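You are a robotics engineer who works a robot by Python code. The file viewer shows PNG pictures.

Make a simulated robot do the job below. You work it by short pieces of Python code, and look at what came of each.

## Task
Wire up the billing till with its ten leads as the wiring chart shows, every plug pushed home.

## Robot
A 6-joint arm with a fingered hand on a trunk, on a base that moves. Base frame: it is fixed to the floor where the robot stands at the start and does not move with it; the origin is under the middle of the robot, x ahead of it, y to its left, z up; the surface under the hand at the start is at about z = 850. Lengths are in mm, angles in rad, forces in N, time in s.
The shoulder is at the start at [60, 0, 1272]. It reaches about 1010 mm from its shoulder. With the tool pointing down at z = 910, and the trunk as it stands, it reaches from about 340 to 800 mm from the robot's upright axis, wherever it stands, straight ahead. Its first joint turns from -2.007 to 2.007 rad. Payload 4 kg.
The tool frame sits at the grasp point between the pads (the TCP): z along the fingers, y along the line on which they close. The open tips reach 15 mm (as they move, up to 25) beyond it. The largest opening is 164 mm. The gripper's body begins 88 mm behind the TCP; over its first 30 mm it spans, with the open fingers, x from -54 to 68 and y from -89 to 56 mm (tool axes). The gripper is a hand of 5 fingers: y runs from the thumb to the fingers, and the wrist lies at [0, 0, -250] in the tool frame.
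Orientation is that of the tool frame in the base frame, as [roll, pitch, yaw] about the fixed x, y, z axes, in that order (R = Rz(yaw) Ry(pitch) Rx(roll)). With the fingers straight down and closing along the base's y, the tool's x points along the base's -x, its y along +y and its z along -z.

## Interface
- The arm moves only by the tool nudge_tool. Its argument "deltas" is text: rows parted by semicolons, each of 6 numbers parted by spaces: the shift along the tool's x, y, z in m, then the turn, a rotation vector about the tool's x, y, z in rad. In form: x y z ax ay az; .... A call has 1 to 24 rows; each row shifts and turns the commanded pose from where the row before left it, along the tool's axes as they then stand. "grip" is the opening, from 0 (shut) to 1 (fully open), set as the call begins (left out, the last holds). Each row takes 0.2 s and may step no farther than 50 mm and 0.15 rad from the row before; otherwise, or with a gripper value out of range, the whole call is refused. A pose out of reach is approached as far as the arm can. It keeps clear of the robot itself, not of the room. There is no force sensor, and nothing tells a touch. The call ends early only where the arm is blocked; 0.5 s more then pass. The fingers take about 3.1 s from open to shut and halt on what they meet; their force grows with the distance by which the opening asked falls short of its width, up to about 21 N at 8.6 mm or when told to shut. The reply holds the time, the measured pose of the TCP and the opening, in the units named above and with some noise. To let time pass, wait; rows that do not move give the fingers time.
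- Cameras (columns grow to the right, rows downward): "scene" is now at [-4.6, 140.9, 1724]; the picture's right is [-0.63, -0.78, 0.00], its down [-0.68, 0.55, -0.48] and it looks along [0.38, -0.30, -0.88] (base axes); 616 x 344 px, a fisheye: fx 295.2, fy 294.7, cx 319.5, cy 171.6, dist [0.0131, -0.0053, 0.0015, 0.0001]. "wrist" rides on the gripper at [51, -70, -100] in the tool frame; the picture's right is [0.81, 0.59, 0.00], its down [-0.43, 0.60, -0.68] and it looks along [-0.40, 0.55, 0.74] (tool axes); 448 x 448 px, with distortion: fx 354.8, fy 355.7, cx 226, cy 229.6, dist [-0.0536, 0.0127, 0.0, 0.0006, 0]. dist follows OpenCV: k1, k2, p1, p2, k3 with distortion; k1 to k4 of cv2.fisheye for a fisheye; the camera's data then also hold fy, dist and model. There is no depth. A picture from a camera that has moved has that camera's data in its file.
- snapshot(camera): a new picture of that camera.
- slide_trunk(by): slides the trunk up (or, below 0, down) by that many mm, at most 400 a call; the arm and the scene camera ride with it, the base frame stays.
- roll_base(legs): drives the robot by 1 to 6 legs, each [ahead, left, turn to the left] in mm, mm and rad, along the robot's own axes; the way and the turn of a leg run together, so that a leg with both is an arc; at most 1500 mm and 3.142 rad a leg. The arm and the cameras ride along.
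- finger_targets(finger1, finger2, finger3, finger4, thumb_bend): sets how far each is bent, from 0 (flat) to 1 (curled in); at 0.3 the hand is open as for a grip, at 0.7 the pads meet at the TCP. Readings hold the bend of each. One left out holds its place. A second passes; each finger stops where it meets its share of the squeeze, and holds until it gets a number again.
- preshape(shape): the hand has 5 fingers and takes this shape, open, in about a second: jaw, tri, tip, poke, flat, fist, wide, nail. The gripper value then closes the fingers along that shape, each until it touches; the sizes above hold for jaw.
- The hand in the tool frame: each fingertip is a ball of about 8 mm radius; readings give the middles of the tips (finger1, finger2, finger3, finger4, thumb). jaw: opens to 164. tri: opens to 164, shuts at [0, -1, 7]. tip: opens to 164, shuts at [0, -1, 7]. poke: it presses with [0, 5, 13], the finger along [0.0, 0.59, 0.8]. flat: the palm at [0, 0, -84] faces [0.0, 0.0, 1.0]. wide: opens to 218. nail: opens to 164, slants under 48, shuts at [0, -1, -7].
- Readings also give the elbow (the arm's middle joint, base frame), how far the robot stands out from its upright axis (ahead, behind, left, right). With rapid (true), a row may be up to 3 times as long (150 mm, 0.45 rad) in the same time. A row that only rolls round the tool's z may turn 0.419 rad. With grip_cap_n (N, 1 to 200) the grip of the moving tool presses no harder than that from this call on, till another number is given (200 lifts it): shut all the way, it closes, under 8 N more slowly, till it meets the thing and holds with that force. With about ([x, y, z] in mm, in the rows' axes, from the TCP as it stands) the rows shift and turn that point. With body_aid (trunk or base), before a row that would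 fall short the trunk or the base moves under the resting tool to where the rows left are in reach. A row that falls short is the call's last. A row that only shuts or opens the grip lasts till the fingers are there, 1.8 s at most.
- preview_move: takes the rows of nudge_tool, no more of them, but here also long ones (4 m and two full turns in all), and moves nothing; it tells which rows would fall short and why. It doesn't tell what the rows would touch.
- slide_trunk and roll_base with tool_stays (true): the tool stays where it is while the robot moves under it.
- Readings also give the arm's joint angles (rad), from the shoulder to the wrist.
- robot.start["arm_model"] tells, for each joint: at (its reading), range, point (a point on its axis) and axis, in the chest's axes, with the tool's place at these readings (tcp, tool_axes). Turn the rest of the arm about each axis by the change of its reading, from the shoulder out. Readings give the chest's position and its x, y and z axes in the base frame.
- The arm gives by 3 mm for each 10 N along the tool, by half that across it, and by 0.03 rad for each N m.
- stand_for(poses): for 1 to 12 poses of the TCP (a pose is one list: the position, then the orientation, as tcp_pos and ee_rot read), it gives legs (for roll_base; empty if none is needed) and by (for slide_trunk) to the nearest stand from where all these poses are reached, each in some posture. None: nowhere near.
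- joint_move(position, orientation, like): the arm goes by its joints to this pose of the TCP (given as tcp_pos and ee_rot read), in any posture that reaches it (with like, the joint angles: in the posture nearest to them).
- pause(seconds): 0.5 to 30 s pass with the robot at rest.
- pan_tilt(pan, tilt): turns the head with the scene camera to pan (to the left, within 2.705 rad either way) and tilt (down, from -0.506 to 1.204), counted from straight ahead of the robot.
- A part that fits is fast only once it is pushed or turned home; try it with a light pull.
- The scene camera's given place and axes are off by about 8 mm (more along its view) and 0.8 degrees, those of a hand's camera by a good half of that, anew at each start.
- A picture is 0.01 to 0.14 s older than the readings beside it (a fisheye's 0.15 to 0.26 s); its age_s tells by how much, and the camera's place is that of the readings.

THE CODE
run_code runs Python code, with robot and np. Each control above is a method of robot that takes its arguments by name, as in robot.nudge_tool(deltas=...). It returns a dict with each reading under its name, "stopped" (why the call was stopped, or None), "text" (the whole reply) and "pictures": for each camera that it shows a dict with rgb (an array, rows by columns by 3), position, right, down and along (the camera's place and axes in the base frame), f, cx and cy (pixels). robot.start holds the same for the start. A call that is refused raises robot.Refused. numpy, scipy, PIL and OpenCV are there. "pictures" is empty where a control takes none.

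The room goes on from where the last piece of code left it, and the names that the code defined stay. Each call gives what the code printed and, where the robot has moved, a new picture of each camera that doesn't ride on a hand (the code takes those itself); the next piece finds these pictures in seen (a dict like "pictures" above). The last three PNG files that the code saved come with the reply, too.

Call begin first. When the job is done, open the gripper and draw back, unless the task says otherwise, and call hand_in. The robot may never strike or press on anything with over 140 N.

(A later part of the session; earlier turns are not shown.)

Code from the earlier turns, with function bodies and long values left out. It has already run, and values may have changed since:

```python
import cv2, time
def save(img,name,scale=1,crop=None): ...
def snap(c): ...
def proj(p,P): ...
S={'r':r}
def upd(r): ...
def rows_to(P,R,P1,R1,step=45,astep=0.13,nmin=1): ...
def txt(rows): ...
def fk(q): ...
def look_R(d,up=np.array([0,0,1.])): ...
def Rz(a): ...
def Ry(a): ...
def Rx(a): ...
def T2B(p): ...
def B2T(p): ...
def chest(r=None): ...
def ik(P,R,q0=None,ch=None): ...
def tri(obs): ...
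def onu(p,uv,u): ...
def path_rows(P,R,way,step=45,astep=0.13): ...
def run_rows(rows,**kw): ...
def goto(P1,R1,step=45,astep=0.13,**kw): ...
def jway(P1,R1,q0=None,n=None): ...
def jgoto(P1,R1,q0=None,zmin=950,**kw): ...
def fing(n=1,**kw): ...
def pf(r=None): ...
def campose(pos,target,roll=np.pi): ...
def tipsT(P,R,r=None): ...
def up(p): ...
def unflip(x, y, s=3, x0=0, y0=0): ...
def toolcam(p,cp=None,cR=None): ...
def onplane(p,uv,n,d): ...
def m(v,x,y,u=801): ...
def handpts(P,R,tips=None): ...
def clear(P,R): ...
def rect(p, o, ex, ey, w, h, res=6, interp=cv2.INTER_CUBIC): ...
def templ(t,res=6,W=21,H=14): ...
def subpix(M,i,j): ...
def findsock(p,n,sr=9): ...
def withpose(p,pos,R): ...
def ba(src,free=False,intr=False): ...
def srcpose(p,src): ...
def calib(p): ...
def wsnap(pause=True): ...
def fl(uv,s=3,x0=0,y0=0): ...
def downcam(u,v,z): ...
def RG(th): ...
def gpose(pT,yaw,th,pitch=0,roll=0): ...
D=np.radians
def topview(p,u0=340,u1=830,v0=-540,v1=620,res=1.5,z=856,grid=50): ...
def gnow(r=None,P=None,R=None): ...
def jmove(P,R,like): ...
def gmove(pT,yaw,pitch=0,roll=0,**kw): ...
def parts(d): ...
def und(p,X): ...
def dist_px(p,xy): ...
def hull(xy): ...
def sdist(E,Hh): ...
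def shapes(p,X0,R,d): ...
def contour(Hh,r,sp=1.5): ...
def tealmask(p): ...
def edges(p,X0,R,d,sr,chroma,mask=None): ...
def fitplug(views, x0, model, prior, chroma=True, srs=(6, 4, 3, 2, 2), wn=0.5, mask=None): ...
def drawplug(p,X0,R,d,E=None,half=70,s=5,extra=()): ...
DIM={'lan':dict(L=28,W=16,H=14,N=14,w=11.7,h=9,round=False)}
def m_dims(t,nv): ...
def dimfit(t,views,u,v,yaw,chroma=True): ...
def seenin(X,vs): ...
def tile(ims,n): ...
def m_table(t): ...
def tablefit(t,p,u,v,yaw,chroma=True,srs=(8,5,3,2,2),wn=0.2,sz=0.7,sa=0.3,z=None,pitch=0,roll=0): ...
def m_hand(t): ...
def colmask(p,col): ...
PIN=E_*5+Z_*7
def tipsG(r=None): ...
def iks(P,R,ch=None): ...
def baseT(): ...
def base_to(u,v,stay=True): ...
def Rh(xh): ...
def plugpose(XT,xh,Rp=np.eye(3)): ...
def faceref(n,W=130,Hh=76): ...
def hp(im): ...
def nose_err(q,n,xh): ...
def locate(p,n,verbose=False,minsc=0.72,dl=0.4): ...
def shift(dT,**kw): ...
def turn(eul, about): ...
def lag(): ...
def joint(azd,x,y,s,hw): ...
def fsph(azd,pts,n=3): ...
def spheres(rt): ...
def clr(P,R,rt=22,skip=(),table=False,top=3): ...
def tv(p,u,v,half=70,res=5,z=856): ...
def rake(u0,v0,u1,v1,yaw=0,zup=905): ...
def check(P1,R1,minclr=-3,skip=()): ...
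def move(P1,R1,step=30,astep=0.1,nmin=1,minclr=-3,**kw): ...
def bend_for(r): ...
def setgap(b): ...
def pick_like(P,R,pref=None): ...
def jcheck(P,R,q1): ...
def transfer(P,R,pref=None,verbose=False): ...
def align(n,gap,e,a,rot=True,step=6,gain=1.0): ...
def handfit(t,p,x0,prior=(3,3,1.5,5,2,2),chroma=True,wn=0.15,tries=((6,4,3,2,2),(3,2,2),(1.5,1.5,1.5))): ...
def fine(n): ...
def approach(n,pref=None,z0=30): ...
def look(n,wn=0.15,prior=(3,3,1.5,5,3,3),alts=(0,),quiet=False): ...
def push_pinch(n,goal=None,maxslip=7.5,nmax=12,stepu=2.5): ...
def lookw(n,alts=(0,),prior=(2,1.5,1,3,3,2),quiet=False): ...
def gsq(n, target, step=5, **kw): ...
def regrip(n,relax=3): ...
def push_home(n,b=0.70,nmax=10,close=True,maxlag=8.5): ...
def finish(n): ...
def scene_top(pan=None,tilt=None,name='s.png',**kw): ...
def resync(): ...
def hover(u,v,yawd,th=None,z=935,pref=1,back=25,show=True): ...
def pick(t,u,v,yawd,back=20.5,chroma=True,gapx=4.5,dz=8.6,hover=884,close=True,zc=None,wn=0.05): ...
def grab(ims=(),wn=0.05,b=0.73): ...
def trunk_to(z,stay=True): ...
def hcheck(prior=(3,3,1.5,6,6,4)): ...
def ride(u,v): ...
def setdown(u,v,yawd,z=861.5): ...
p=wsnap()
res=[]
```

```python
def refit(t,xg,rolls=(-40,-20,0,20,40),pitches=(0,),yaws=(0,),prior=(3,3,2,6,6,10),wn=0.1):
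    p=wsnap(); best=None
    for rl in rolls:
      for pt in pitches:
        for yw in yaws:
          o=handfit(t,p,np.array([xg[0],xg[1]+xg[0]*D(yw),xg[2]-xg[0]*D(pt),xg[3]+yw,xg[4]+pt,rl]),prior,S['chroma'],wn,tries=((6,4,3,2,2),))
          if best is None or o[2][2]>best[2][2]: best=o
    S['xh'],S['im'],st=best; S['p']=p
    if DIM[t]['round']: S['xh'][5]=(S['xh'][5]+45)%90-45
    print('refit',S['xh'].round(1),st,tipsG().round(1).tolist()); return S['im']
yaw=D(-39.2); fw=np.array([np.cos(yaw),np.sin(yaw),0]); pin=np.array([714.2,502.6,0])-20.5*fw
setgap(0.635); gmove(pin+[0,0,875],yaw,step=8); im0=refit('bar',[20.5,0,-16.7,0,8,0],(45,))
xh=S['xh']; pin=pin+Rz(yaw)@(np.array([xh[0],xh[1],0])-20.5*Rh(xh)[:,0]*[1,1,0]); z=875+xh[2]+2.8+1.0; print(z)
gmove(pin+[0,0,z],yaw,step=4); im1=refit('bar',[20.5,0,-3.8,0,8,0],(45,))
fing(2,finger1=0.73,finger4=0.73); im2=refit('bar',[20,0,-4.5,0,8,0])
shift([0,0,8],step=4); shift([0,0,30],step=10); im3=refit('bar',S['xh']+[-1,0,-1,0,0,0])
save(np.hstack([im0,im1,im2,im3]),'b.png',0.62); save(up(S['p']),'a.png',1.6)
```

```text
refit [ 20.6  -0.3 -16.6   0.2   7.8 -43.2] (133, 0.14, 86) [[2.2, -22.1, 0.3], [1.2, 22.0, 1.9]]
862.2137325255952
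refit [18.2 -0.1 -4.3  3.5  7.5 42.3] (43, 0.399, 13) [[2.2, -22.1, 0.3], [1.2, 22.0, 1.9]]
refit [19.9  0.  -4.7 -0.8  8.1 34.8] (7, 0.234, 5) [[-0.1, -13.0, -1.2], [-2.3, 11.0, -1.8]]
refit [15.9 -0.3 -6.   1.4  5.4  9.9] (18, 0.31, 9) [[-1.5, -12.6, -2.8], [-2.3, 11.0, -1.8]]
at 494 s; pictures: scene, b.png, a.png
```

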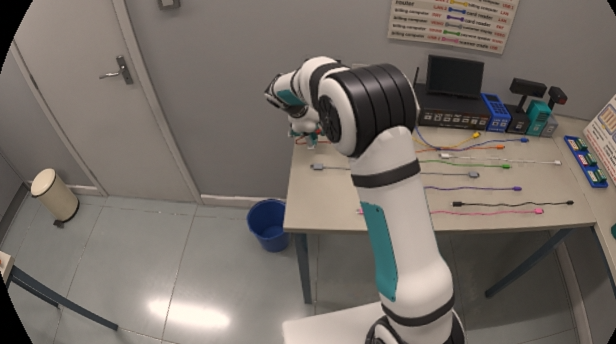

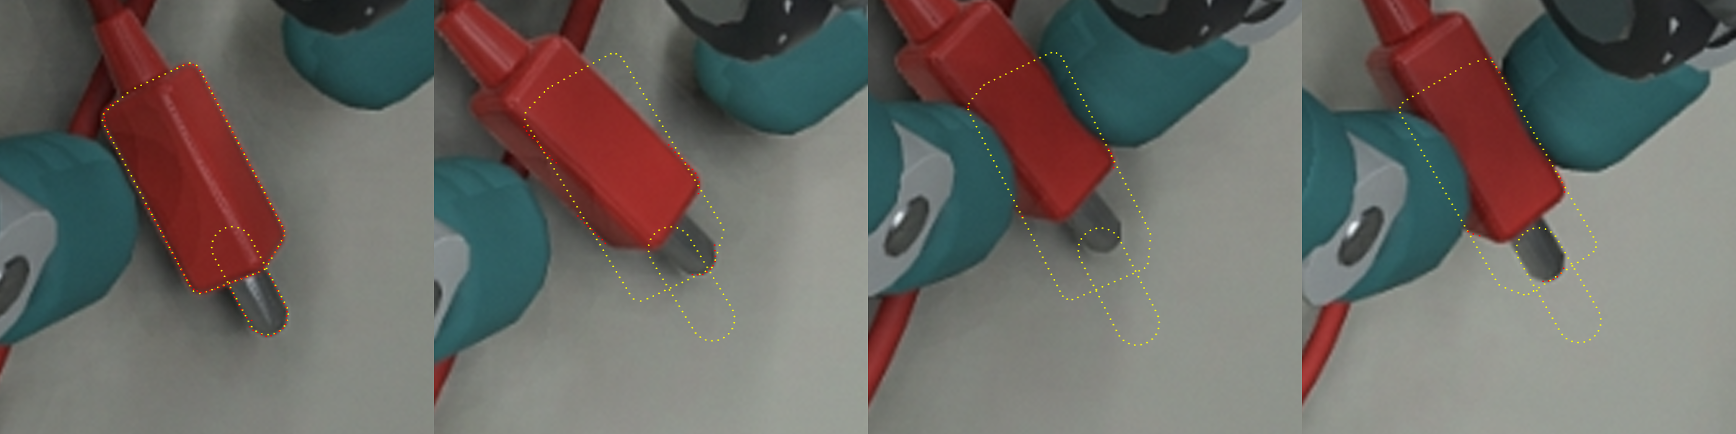

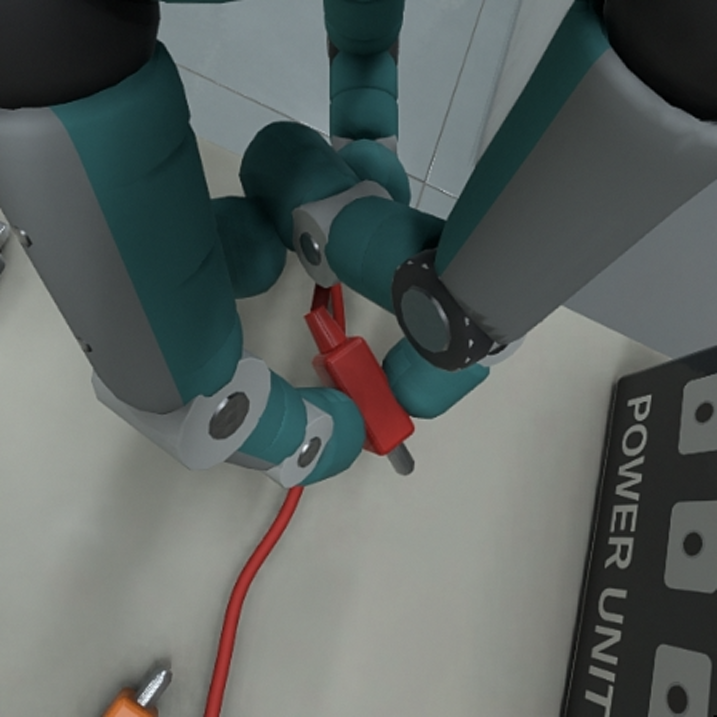

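```python
p=wsnap(); res=[]
for pt in (15,25,35):
  for x_ in (7,10):
    o=handfit('bar',p,np.array([x_,0,-4-x_*D(pt),0,pt,5]),(4,3,3,8,10,12),True,0.15,tries=((8,6,4,3,2,2),)); print(o[0].round(1),o[2]); res.append(o)
o=max(res,key=lambda o:o[2][2]); S['xh']=o[0]; save(o[1],'b.png')
p,_=snap('scene'); save(p,'s.png',8,(270,90,370,180))
```

```text
[ 8.7  2.2 -9.4  3.3  9.  20.8] (69, 0.311, 32)
[ 9.2  2.1 -9.1  1.7  5.2 20.6] (62, 0.292, 33)
[ 6.9 -0.6 -7.6  1.2 30.7 -5.5] (53, 0.25, 28)
[  8.7   2.9 -11.    4.8  12.6  21.1] (66, 0.296, 30)
[  6.4   1.3 -10.8   8.9  40.3   4.4] (47, 0.231, 29)
[  6.6   1.8 -11.9   8.3  38.7   3.9] (47, 0.221, 29)
at 494 s; pictures: scene, b.png, s.png
```

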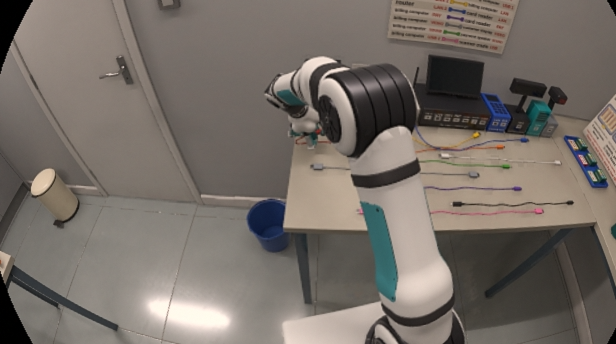

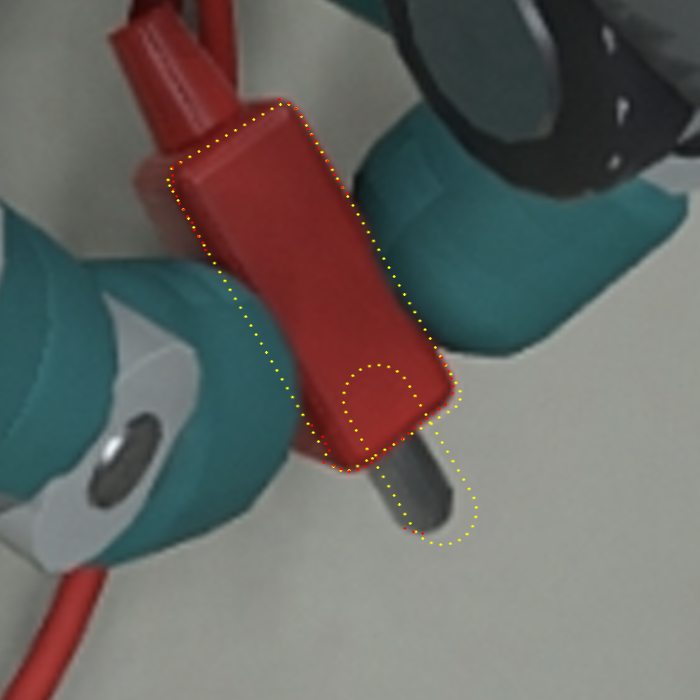

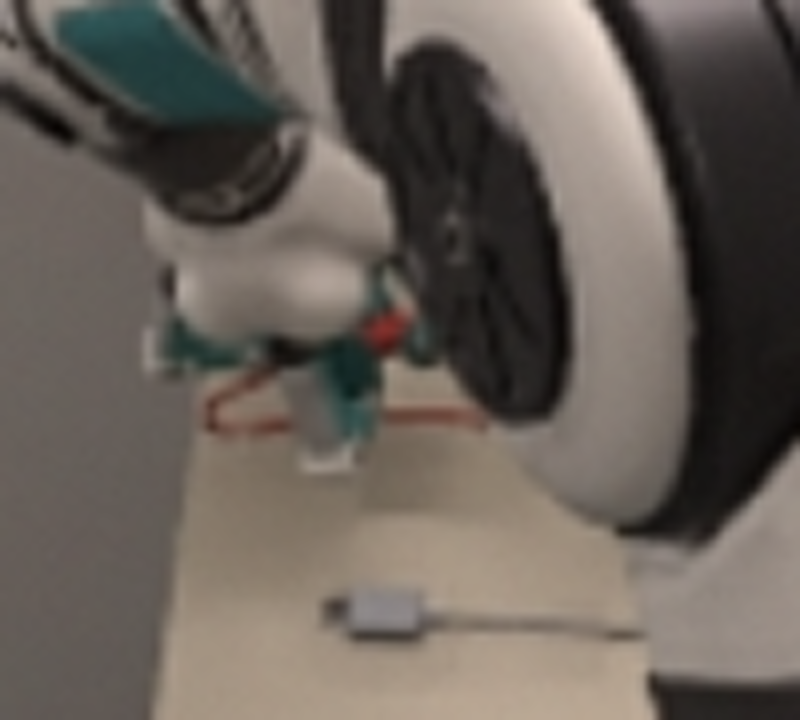

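```python
S['th']=D(22)
wp=[([680,520,950],-60),([640,510,990],-100),([590,505,990],-140),([545,505,970],-180),([510,505,930],-210),([500,505,885],-215)]
q=np.array(S['r']['joint angles']); cp,cR=chest()
for dz in (0,150):
  for x_,y_ in wp:
    P,R=gpose(x_,D(y_),S['th']); q,e=ik(P,R,q,(cp+[0,0,dz],cR)); print(dz,x_,q.round(2),round(e,3),clr(P,R,13,top=1))
  q=np.array(S['r']['joint angles'])
```

```text
0 [680, 520, 950] [-0.2   0.66  0.    1.3  -0.41  1.18 -1.48] 0.0 [(77.8, 'f4', 'P')]
0 [640, 510, 990] [-0.19  0.64  0.    1.25 -0.32  1.41 -0.9 ] 0.079 [(93.5, 'c3', 'P')]
0 [590, 505, 990] [-0.13  0.55  0.    1.4  -0.12  1.41 -0.3 ] 0.163 [(110.5, 'c3', 'P')]
0 [545, 505, 970] [-0.04  0.51  0.    1.51  0.11  1.41  0.26] 0.094 [(152.5, 'palm', 'P')]
0 [510, 505, 930] [0.02 0.46 0.   1.67 0.27 1.3  0.64] 0.0 [(176.7, 'palm', 'P')]
0 [500, 505, 885] [0.03 0.49 0.   1.76 0.31 1.18 0.67] 0.0 [(172.7, 'palm', 'P')]
150 [680, 520, 950] [-0.2   0.86  0.    1.37 -0.48  0.94 -1.35] 0.0 [(77.8, 'f4', 'P')]
150 [640, 510, 990] [-0.19  0.87  0.    1.24 -0.33  1.28 -0.83] 0.0 [(93.5, 'c3', 'P')]
150 [590, 505, 990] [-0.13  0.85  0.    1.27 -0.12  1.39 -0.28] 0.0 [(110.5, 'c3', 'P')]
150 [545, 505, 970] [-0.04  0.77  0.    1.47  0.11  1.27  0.23] 0.0 [(152.5, 'palm', 'P')]
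150 [510, 505, 930] [0.02 0.7  0.   1.71 0.3  1.03 0.55] 0.0 [(176.7, 'palm', 'P')]
150 [500, 505, 885] [0.03 0.76 0.   1.76 0.36 0.92 0.57] 0.0 [(172.7, 'palm', 'P')]
at 494 s; pictures: none, as the robot has not moved
```

```python
trunk_to(1230)
for x_,y_ in wp: gmove(x_,D(y_),step=15,astep=0.08)
gmove([500,505,868],D(-215),step=5); p0=wsnap(); setgap(0.6); gmove([515,495,925],D(-215),step=12)
p=wsnap(); save(np.hstack([cv2.resize(up(p0),(700,700)),tv(p,500,510,70,5)]),'a.png')
p,_=snap('scene'); save(topview(p),'s.png')
```

```text
at 515 s; pictures: scene, a.png, s.png
```

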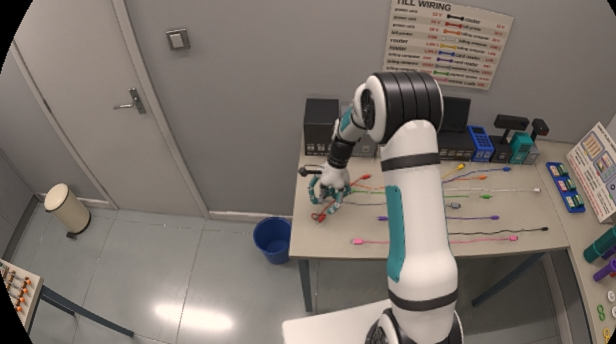

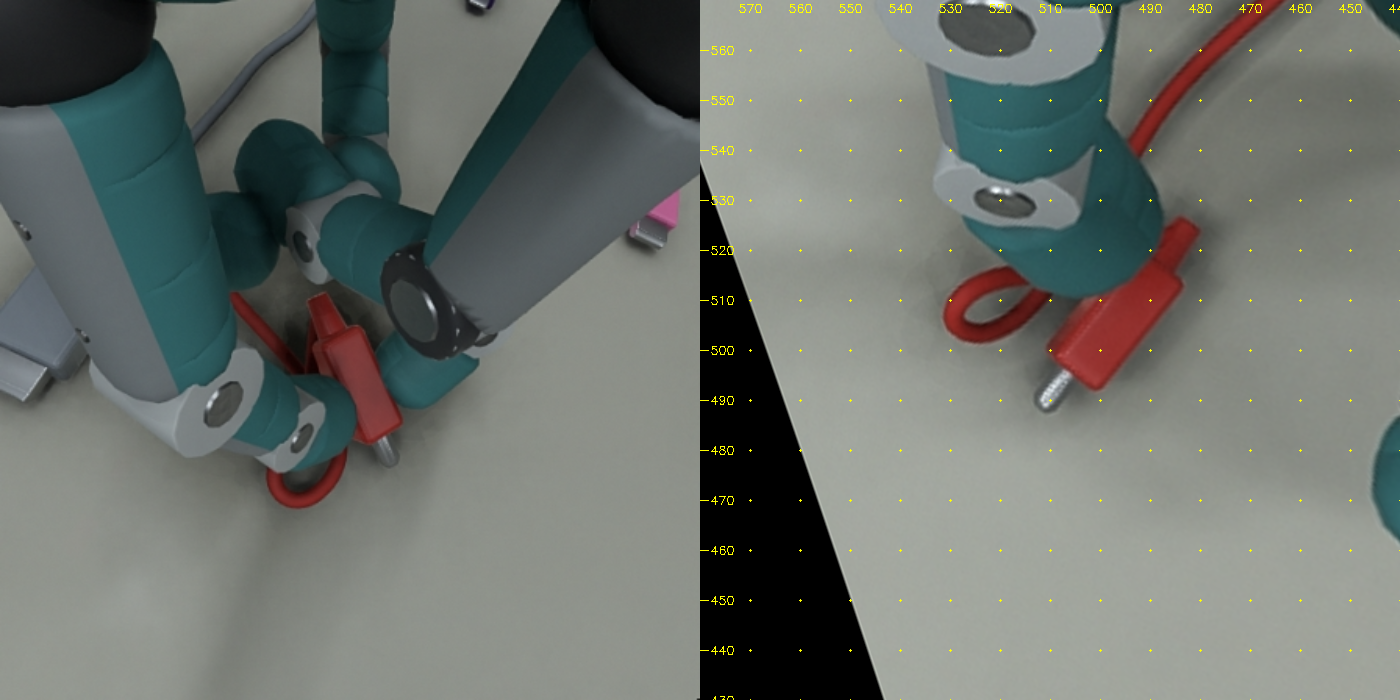

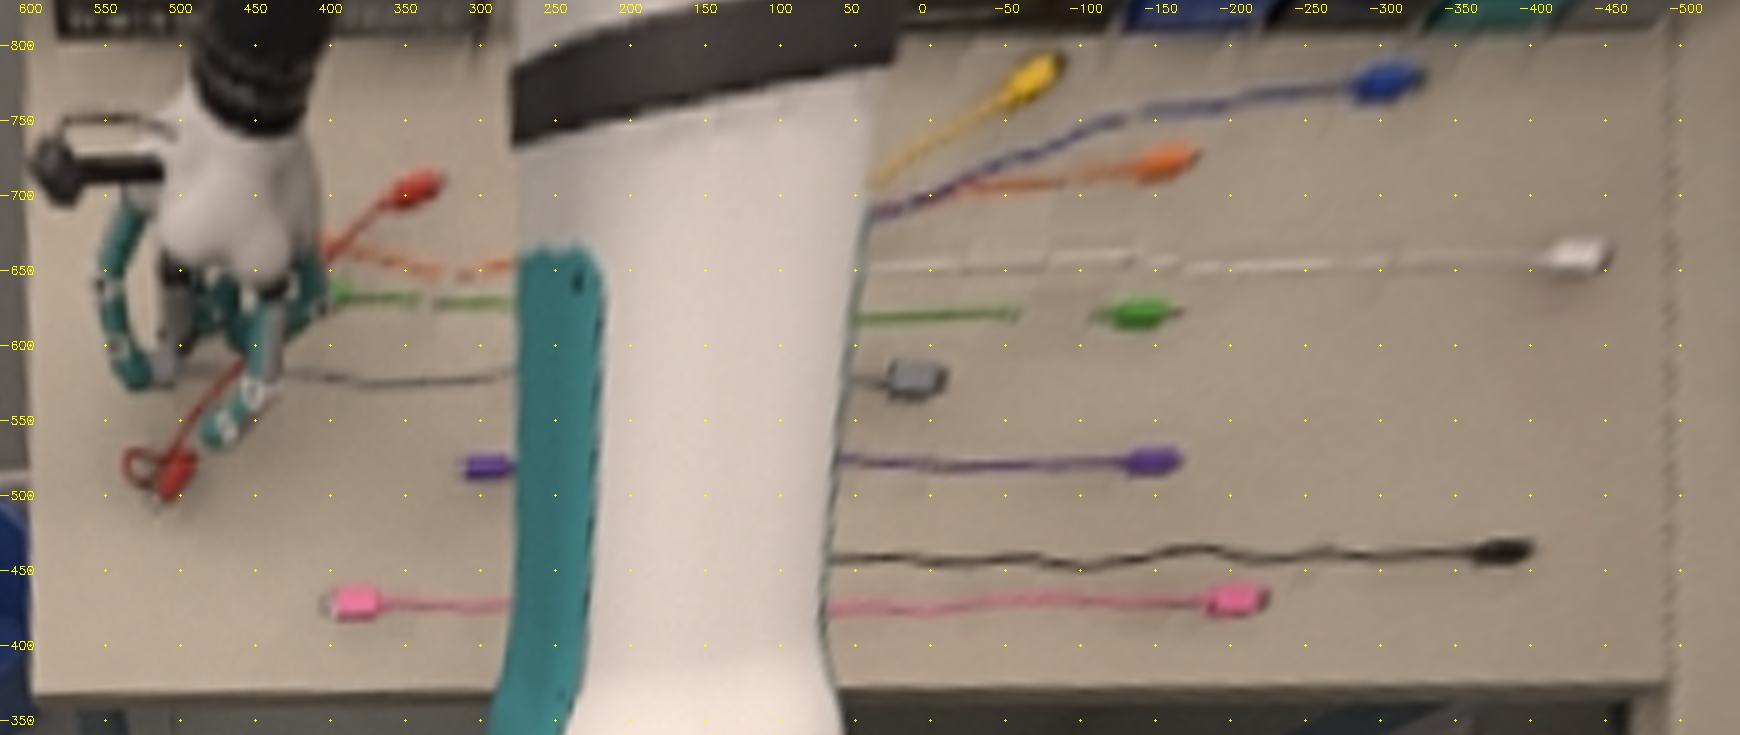

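```python
setgap(0.45)
ims=[]
S['th']=D(28)
for x_,y_ in (([525,475,915],-225),([500,455,915],-270)):
    gmove(x_,D(y_),step=20); p=wsnap(); c=fl(proj(p,T2B([508,505,858])),1); c=np.clip(c,80,367).astype(int)
    ims.append(cv2.resize(up(p)[c[1]-80:c[1]+80,c[0]-80:c[0]+80],(800,800),interpolation=cv2.INTER_CUBIC))
save(np.hstack(ims),'a.png'); print(S['r']['joint angles'])
p,_=snap('scene'); save(topview(p,380,810,200,620,2.5),'s.png')
```

```text
[0.248, 0.628, 0.0, 2.077, 0.897, 0.642, 0.78]
at 521 s; pictures: scene, a.png, s.png
```

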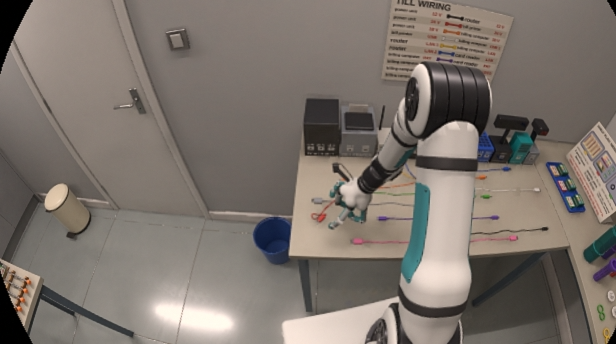

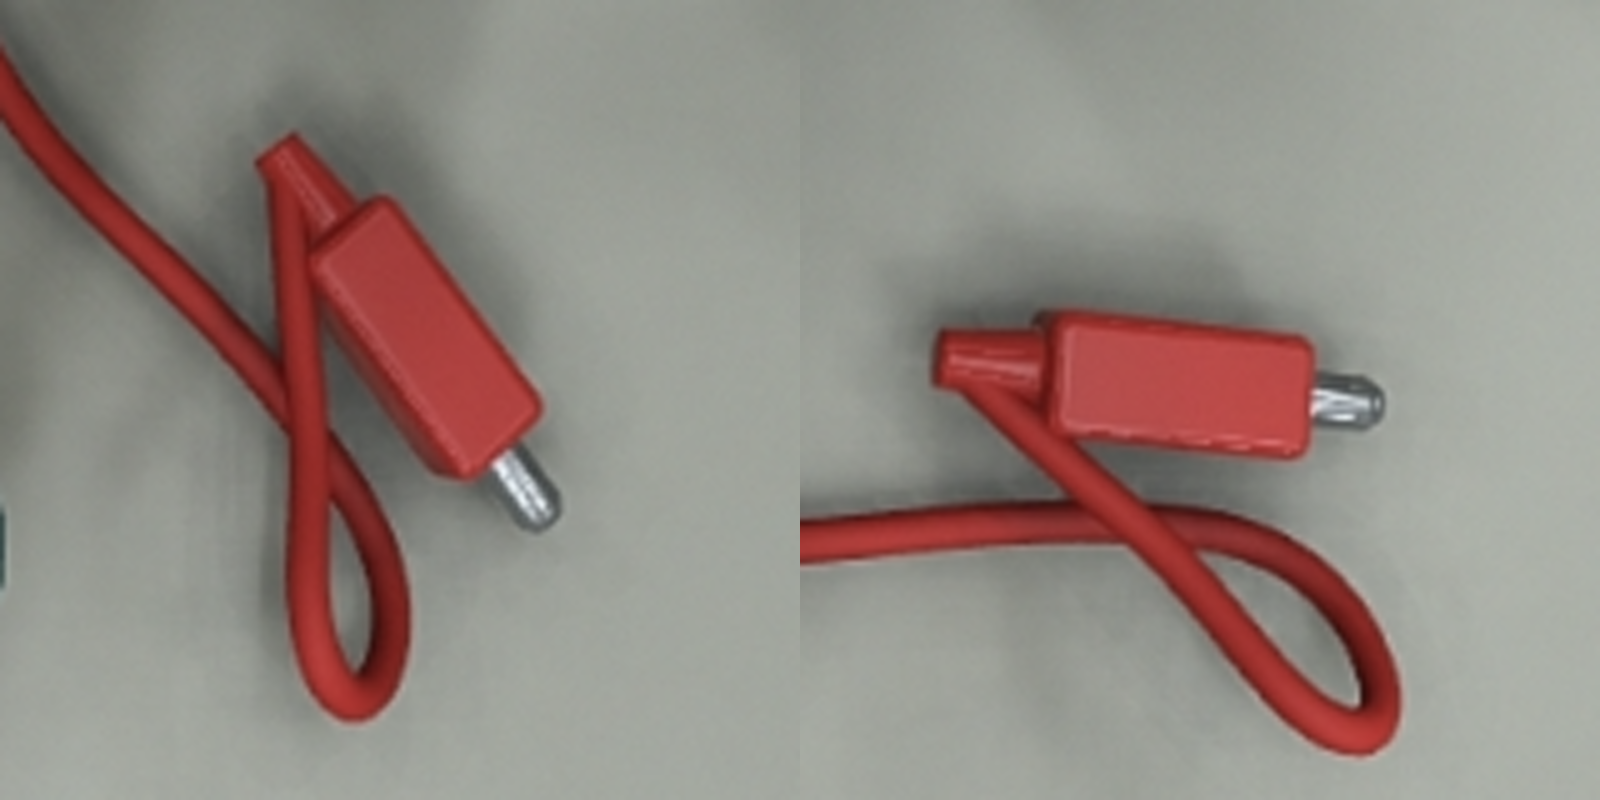

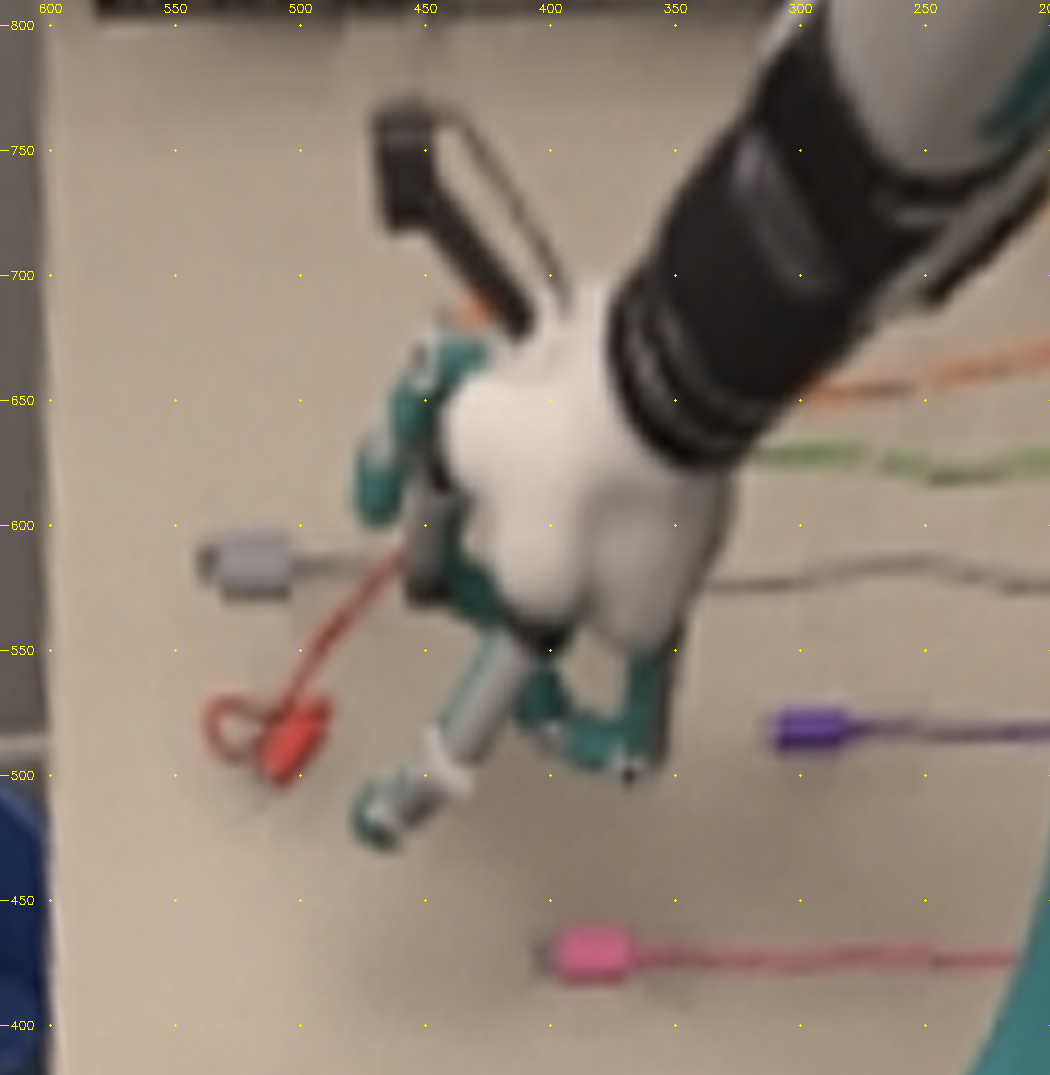

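```python
gmove([520,430,1000],D(-270),step=30); trunk_to(1110); ride(0,190)
hover(708,330,-60,28)
p,_=snap('scene'); save(topview(p,380,810,200,620,2),'s.png')
```

```text
base (array([  2.544, 188.902]), 0.007) [0.298, 0.244, 0.0, 1.988, 0.579, 1.021, 1.18]
clear at pick [(10.0, 'c2', 'table'), (10.0, 'c3', 'table')]
to [-0.16  0.73  0.    1.42 -0.58  1.02 -1.36] (53.2, 'f4', 'B') 934
at 532 s; pictures: scene, a.png, s.png
```

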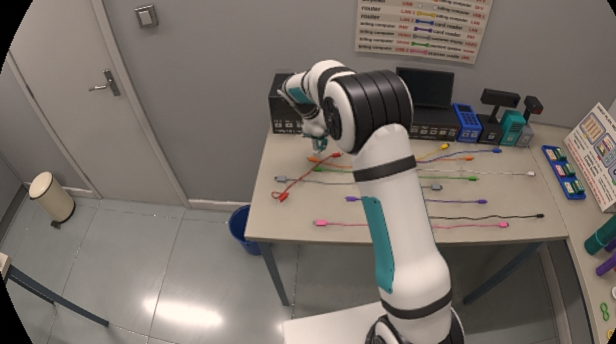

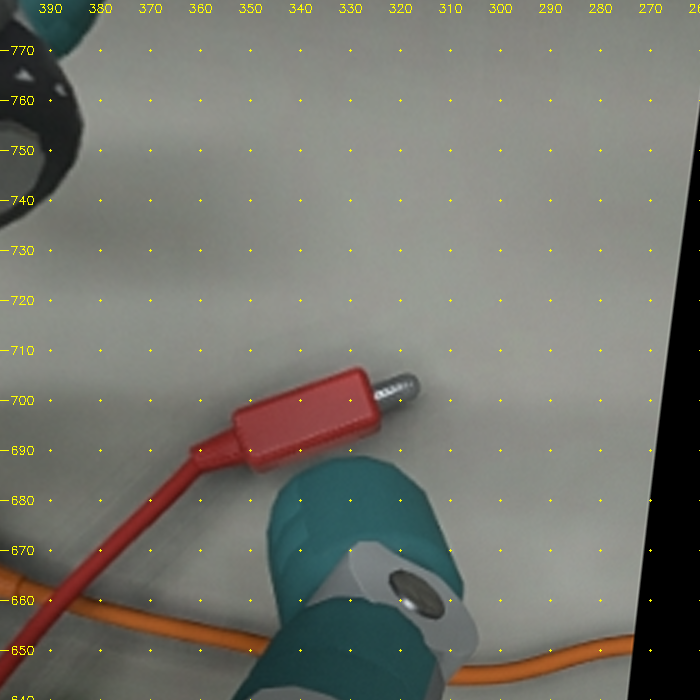

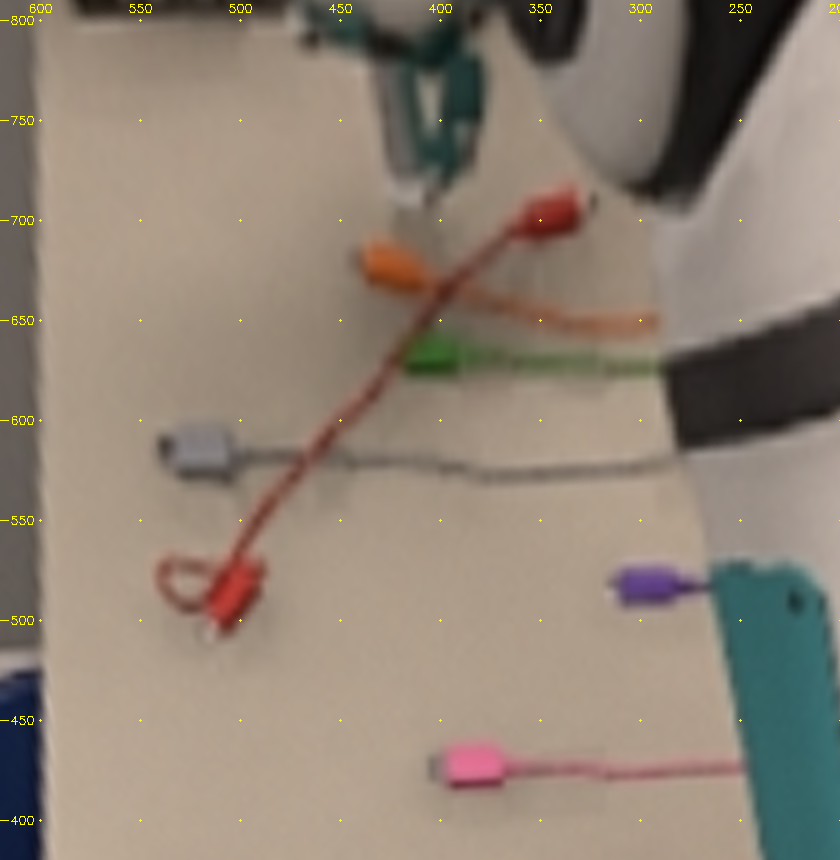

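```python
pick('bar',700,325.5,-72)
trunk_to(1040)
```

```text
table [700.6 326.4 856.  -70.7  -0.    0.1] (138, 0.152)
low [ 21.2  -0.9 -16.2   0.6   0.    0. ] (126, 0.159, 73)
down 859.1 [20.4 -0.1 -3.9 -0.3  0.   0. ] (161, 0.147, 105) [[-0.5, -18.9, 2.0], [1.8, 18.9, 1.1]]
shut [20.3  0.7 -5.   0.   0.3  1.3] (107, 0.148, 56) [[-0.5, -11.7, -1.8], [-0.1, 13.4, -1.1]]
up [18.6 -0.6 -7.2 -2.9  2.3  6.8] (109, 0.126, 59) [[-1.8, -11.7, -3.8], [-1.3, 13.1, -2.4]]
at 545 s; pictures: scene, b.png
```

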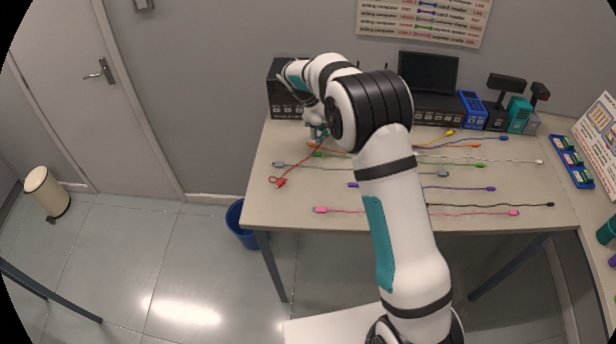

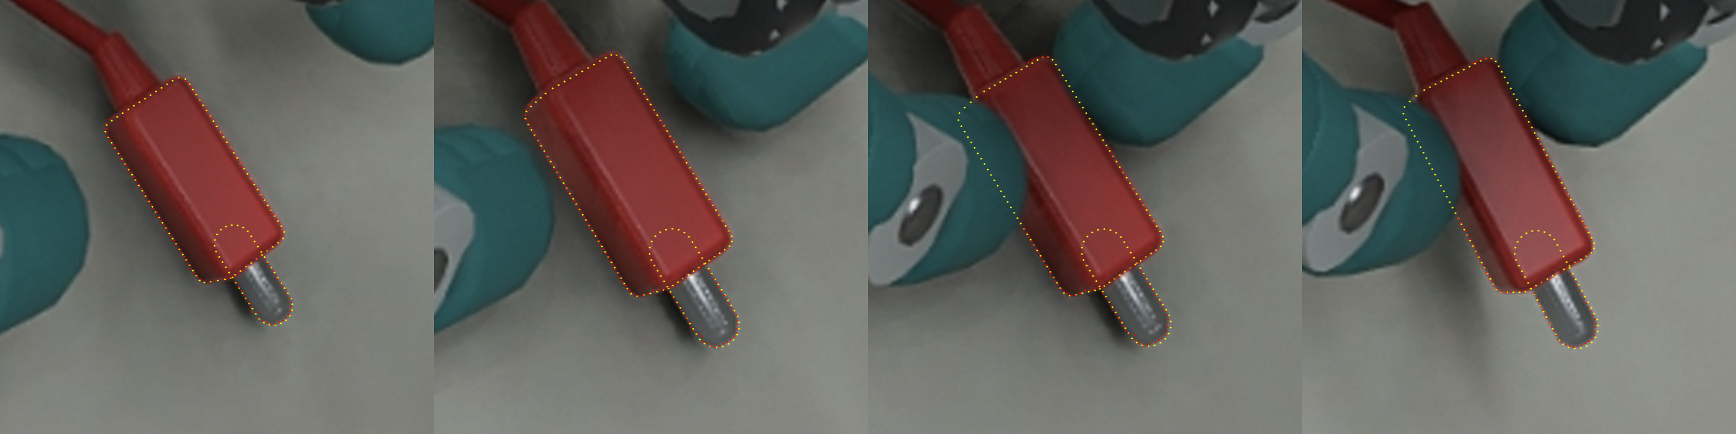

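```python
assert abs(S['xh'][4])<6 and S['xh'][0]>16
approach('B24',1)
```

```text
to [-0.09  0.45  0.    1.71 -0.32  0.49 -2.6 ] (50.0, 'f4', 'B') 899 
hand [18.6 -0.7 -7.2 -3.1  3.1  7.1] (110, 0.115, 65)
hand [18.4 -0.8 -7.2 -3.2  4.   7.1] (0.126, 63) loc ([1.5, 0.8, -0.2], 8, 0.15) NOSE [-20.3   0.9  -0.9] [-0.3  0.9  7. ] lag [ 0.2 -1.2  0.7] tips [-1.6  0.7 -3.1]
hand [18.4 -0.8 -7.2 -3.2  4.3  7.1] (0.132, 61) loc ([1.1, 0.8, -0.8], 9, 0.14) NOSE [-9.5 -0.3 -1.1] [-0.   0.5  7.4] lag [-0.4 -0.9  1.7] tips [-1.6  0.7 -3.1]
hand [18.4 -0.9 -7.1 -3.2  4.2  7.2] (0.124, 63) loc ([1.5, 0.9, -0.6], 6, 0.12) NOSE [-1.8  0.2  0.8] [0.  0.4 7.6] lag [-1.  -1.1  1. ] tips [-1.6  0.7 -3.1]
hand [18.4 -0.8 -7.2 -3.2  4.3  7.2] (0.129, 62) loc ([0.9, 1.3, -0.9], 7, 0.13) NOSE [-2.1  0.2 -0.5] [0.  0.5 7.6] lag [-1.  -1.2  1.3] tips [-1.6  0.7 -3.1]
hand [18.4 -0.8 -7.2 -3.2  4.4  7.1] (0.126, 63) loc ([1.5, 0.7, -0.6], 8, 0.17) NOSE [-1.3 -0.6 -0. ] [-0.   0.7  7.4] lag [-1.7 -0.7  1.3] tips [-1.6  0.7 -3.1]
at 555 s; pictures: scene, b.png
```

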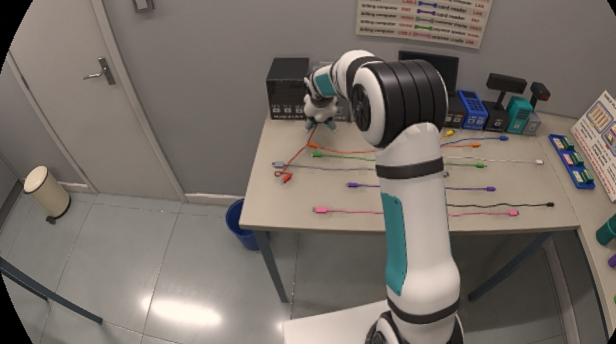

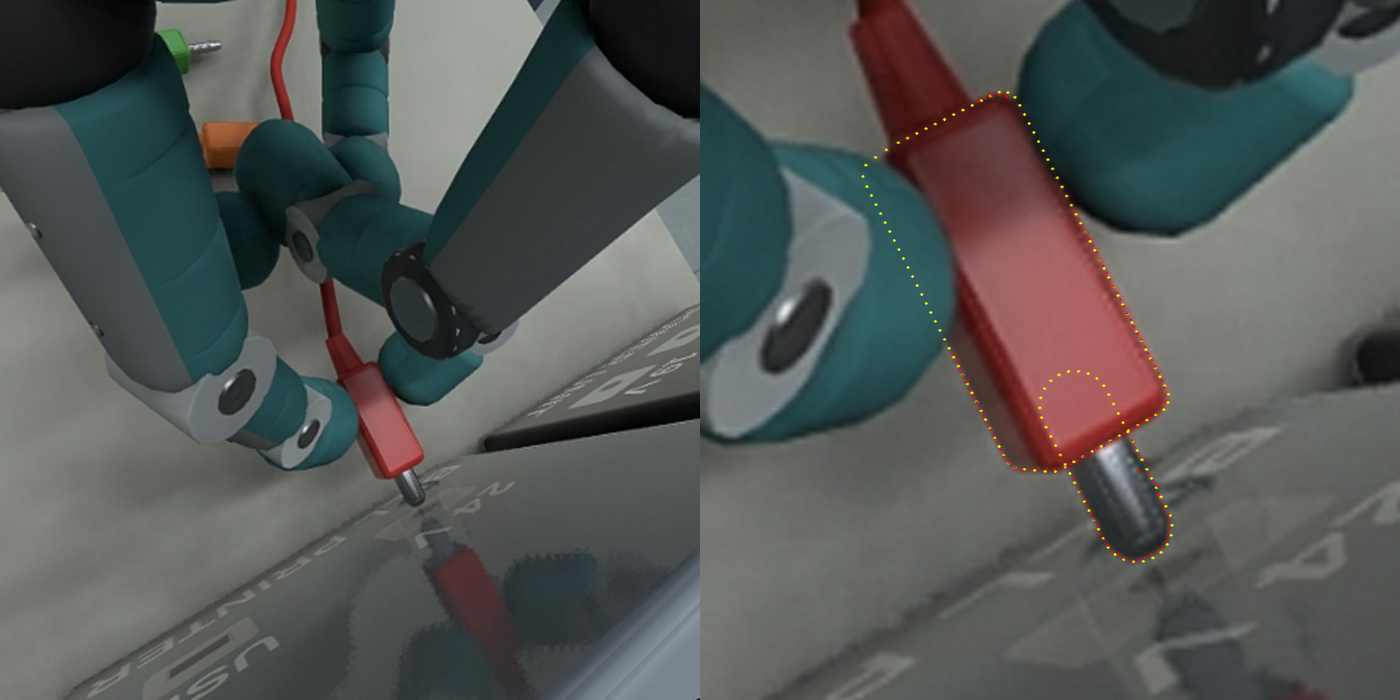

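```python
push_pinch('B24',maxslip=5.5)
```

```text
hand [18.3 -0.9 -7.3 -3.2  4.7  7.2] (0.127, 63) loc ([1.1, 0.2, -0.3], 6, 0.12) NOSE [ 0.5 -0.1  0.2] [-0.   0.9  7.5] lag [-1.1 -0.9  1. ] tips [-1.6  0.7 -3.1]
hand [16.8 -1.1 -7.6 -4.2  5.1  7. ] (0.136, 61) loc ([1.0, 1.3, -1.2], 6, 0.12) NOSE [ 1.6 -0.1  0.1] [-1.   1.4  7.4] lag [-1.1 -1.2  0.8] tips [-2.8  0.9 -3.3]
hand [15.5 -0.8 -7.6 -3.5  4.4  6.4] (0.144, 55) loc ([1.4, 0.7, -0.3], 6, 0.15) NOSE [ 2.1 -0.1  0.2] [-0.4  0.6  6.8] lag [-0.4 -1.3  0.5] tips [-3.5  0.9 -3.2]
hand [13.6 -0.5 -8.1 -4.2  3.1  6. ] (0.147, 47) loc ([1.5, 1.1, -0.6], 6, 0.14) NOSE [ 2.1  0.1 -0.1] [-1.1 -0.8  6.4] lag [-1.1 -1.6  0.7] tips [-4.5  1.1 -3. ]
hand [12.8  0.2 -8.5 -3.5  2.   6.2] (0.135, 46) loc ([0.7, 1.0, -0.8], 6, 0.15) NOSE [ 2.1  0.3 -0.5] [-0.4 -1.8  6.6] lag [-0.7 -1.3  1.6] tips [-4.9  1.6 -3.3]
at 561 s; pictures: scene, b.png
```

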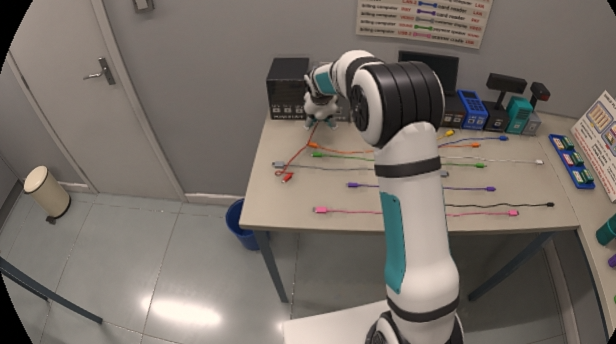

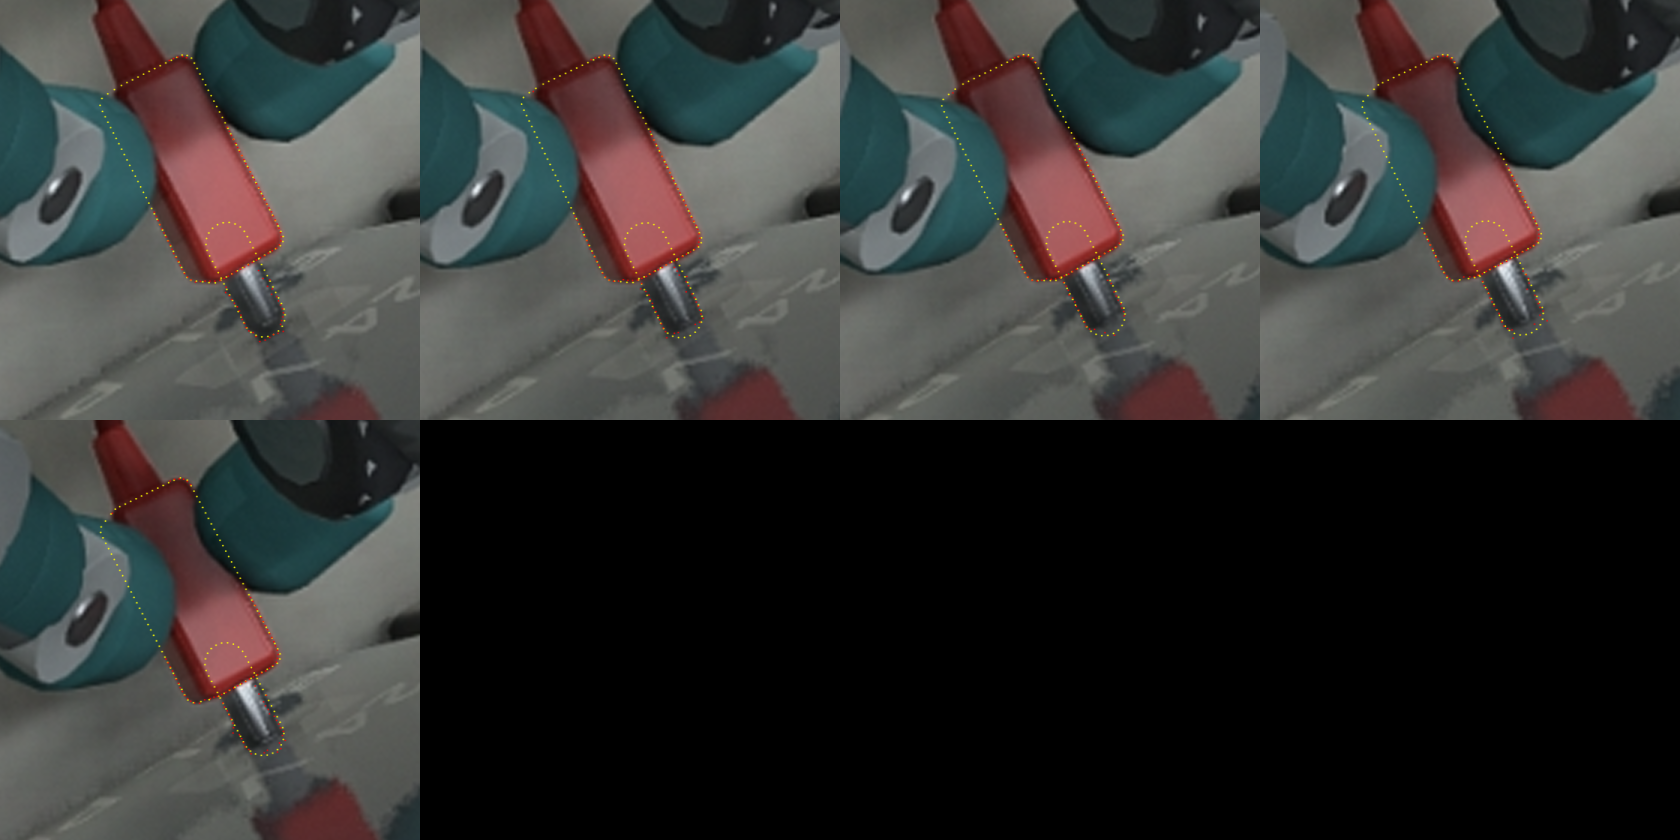

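```python
def tips4():
    return ((np.array(S['r']['fingertips'])[[0,3,1,2]]-PIN)@RG(S['th']).T).round(1).tolist()
shift([-9,0,0],step=3); S['xh'][0]+=3; e,a=look('B24',0.1,alts=(0,-1.5)); ims=[]
for b in (0.55,0.61,0.64):
    fing(3 if b==0.55 else 1,finger2=b,finger3=b); e,a=look('B24',0.1); print(b,tips4(),S['r']['bend']); ims.append(up(S['p'])[130:340,130:340])
save(np.hstack(ims),'b.png',2.8)
```

```text
hand [13.7  0.4 -8.5 -8.4  1.1  6.2] (0.155, 25) loc ([0.8, 0.6, -0.1], 9, 0.14) NOSE [-6.2 -0.3 -0.4] [-5.3 -2.6  6.8] lag [-0.6 -1.3  1.7] tips [-4.9  1.6 -3.3]
hand [ 12.5  -0.9  -8.6 -16.3   3.6   6. ] (0.158, 20) loc ([0.7, 0.6, -0.1], 9, 0.15) NOSE [-7.5 -3.  -1. ] [-13.1  -0.    7.1] lag [-0.6 -1.3  1.6] tips [-6.2  1.7 -3.6]
0.55 [[-8.3, -8.8, -4.8], [-4.0, 12.2, -2.3], [-30.8, -9.1, 20.0], [-32.2, 9.8, 20.0]] [0.69, 0.78, 0.78, 0.67, 1.0]
hand [ 12.    0.   -8.5 -16.    5.4   6. ] (0.215, 8) loc ([0.7, 0.6, -0.1], 9, 0.15) NOSE [-8.2 -2.1 -1.3] [-12.8   1.8   7.1] lag [-0.5 -1.3  1.7] tips [-6.   2.5 -4.4]
0.61 [[-10.2, -7.8, -6.2], [-1.9, 12.8, -2.6], [-23.2, -6.9, 17.4], [-23.6, 6.6, 17.5]] [0.69, 0.78, 0.78, 0.67, 1.0]
hand [ 12.3   0.1  -8.5 -16.    5.4   6. ] (0.045, 0) loc ([0.7, 0.6, -0.1], 9, 0.14) NOSE [-7.8 -2.  -1.2] [-12.7   1.8   7. ] lag [-0.6 -1.3  1.6] tips [-5.8 -1.8 -6.5]
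0.64 [[-9.7, -13.2, -9.6], [-1.8, 9.7, -3.4], [-16.9, -4.5, 6.1], [-15.4, 7.2, 6.6]] [0.66, 0.74, 0.74, 0.68, 1.0]
at 569 s; pictures: scene, b.png
```

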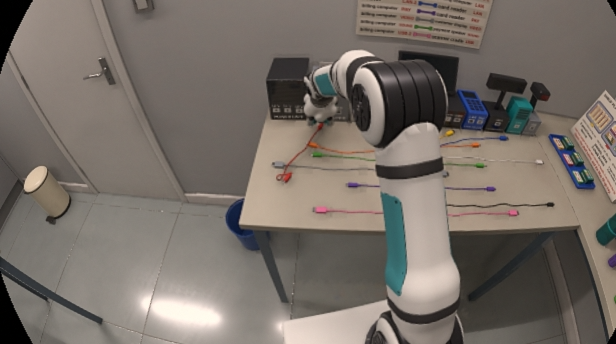

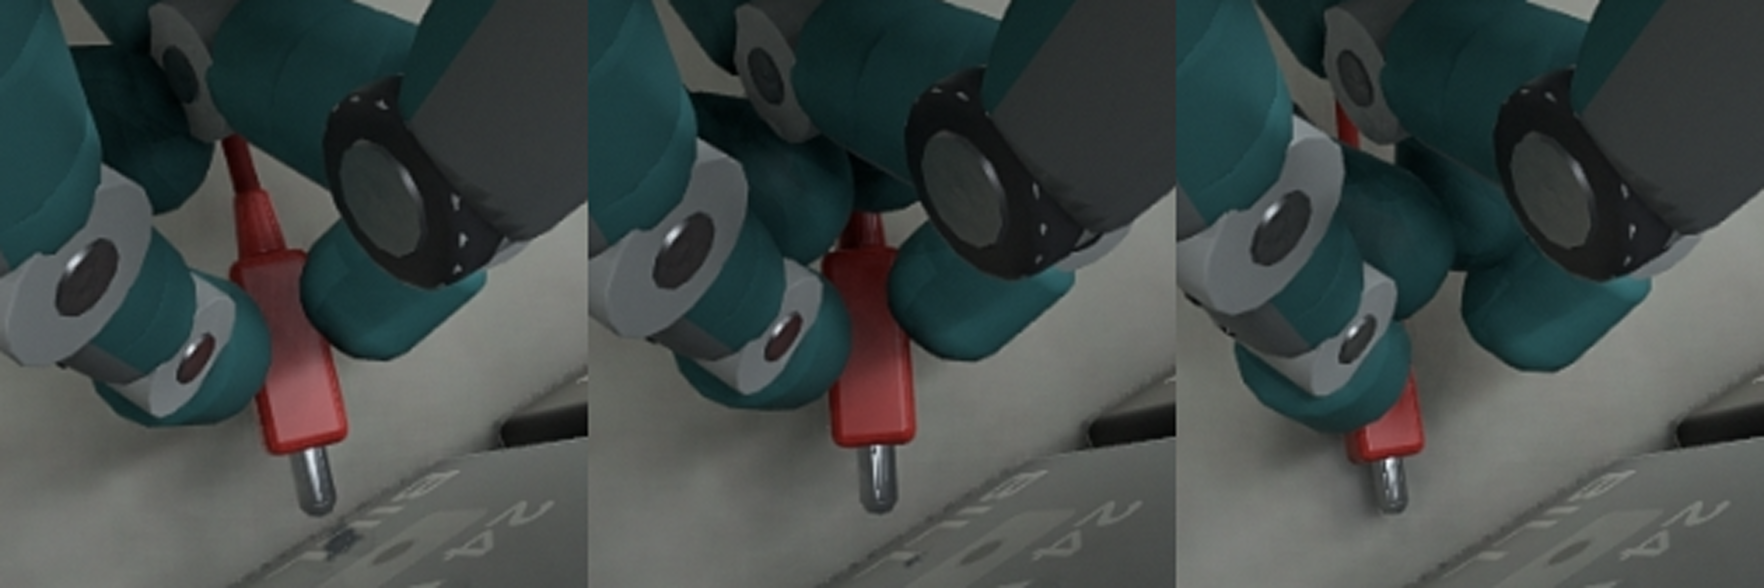

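```python
shift([-40,0,30],step=15); shift([-60,0,70],step=25)
def poke_form(thumb=True):
    upd(robot.preshape(shape='poke')); upd(robot.pause(seconds=1.5))
    fing(3,finger1=0.55,finger4=0.55)
    if thumb: fing(4,thumb_bend=1.0)
fing(2,finger1=0.5,finger4=0.5); fing(2,finger2=0.5,finger3=0.5); fing(3,thumb_bend=0.4)
for sh in ('jaw','tip','poke'):
    upd(robot.preshape(shape=sh)); upd(robot.pause(seconds=1.5))
    fing(3,thumb_bend=0.4,finger1=0.55,finger4=0.55)
    fing(3,finger1=0.9,finger4=0.9); print(sh,end=' '); pf()
    fing(2,finger1=0.9,finger4=0.9); print(sh,end=' '); pf()
    fing(2,finger1=0.55,finger4=0.55)
```

```text
jaw [0.75, 0.3, 0.3, 0.75, 0.41] [[6.6, -0.2, -6.6], [53.2, 72.3, 7.0], [-52.6, 73.5, 6.8], [-6.2, 0.0, -7.1], [0.3, -70.5, 6.4]] 56.5
jaw [0.75, 0.3, 0.3, 0.75, 0.41] [[6.6, -0.2, -6.6], [53.2, 72.3, 7.0], [-52.6, 73.5, 6.8], [-6.1, 1.6, -6.8], [0.3, -70.5, 6.4]] 56.7
tip [0.75, 0.3, 0.3, 0.76, 0.41] [[6.1, 0.4, -5.8], [53.2, 72.3, 7.0], [-52.6, 73.5, 6.8], [-4.4, 0.0, -8.0], [0.2, -70.2, 7.0]] 56.4
tip [0.75, 0.3, 0.3, 0.76, 0.41] [[5.3, 1.0, -6.2], [53.2, 72.3, 7.0], [-52.6, 73.5, 6.8], [-4.7, 1.9, -6.7], [0.2, -70.2, 7.0]] 56.7
poke [0.76, 0.76, 0.75, 0.77, 0.41] [[6.4, 1.0, -7.6], [15.8, 19.9, -31.5], [-15.2, 21.9, -32.3], [-5.4, 0.7, -9.5], [0.5, -68.8, 7.8]] 57.0
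poke [0.76, 0.76, 0.75, 0.76, 0.41] [[5.8, 0.7, -6.7], [15.8, 19.9, -31.5], [-15.2, 21.9, -32.3], [-5.3, 0.6, -7.8], [0.5, -68.8, 7.8]] 57.1
at 620 s; pictures: scene
```

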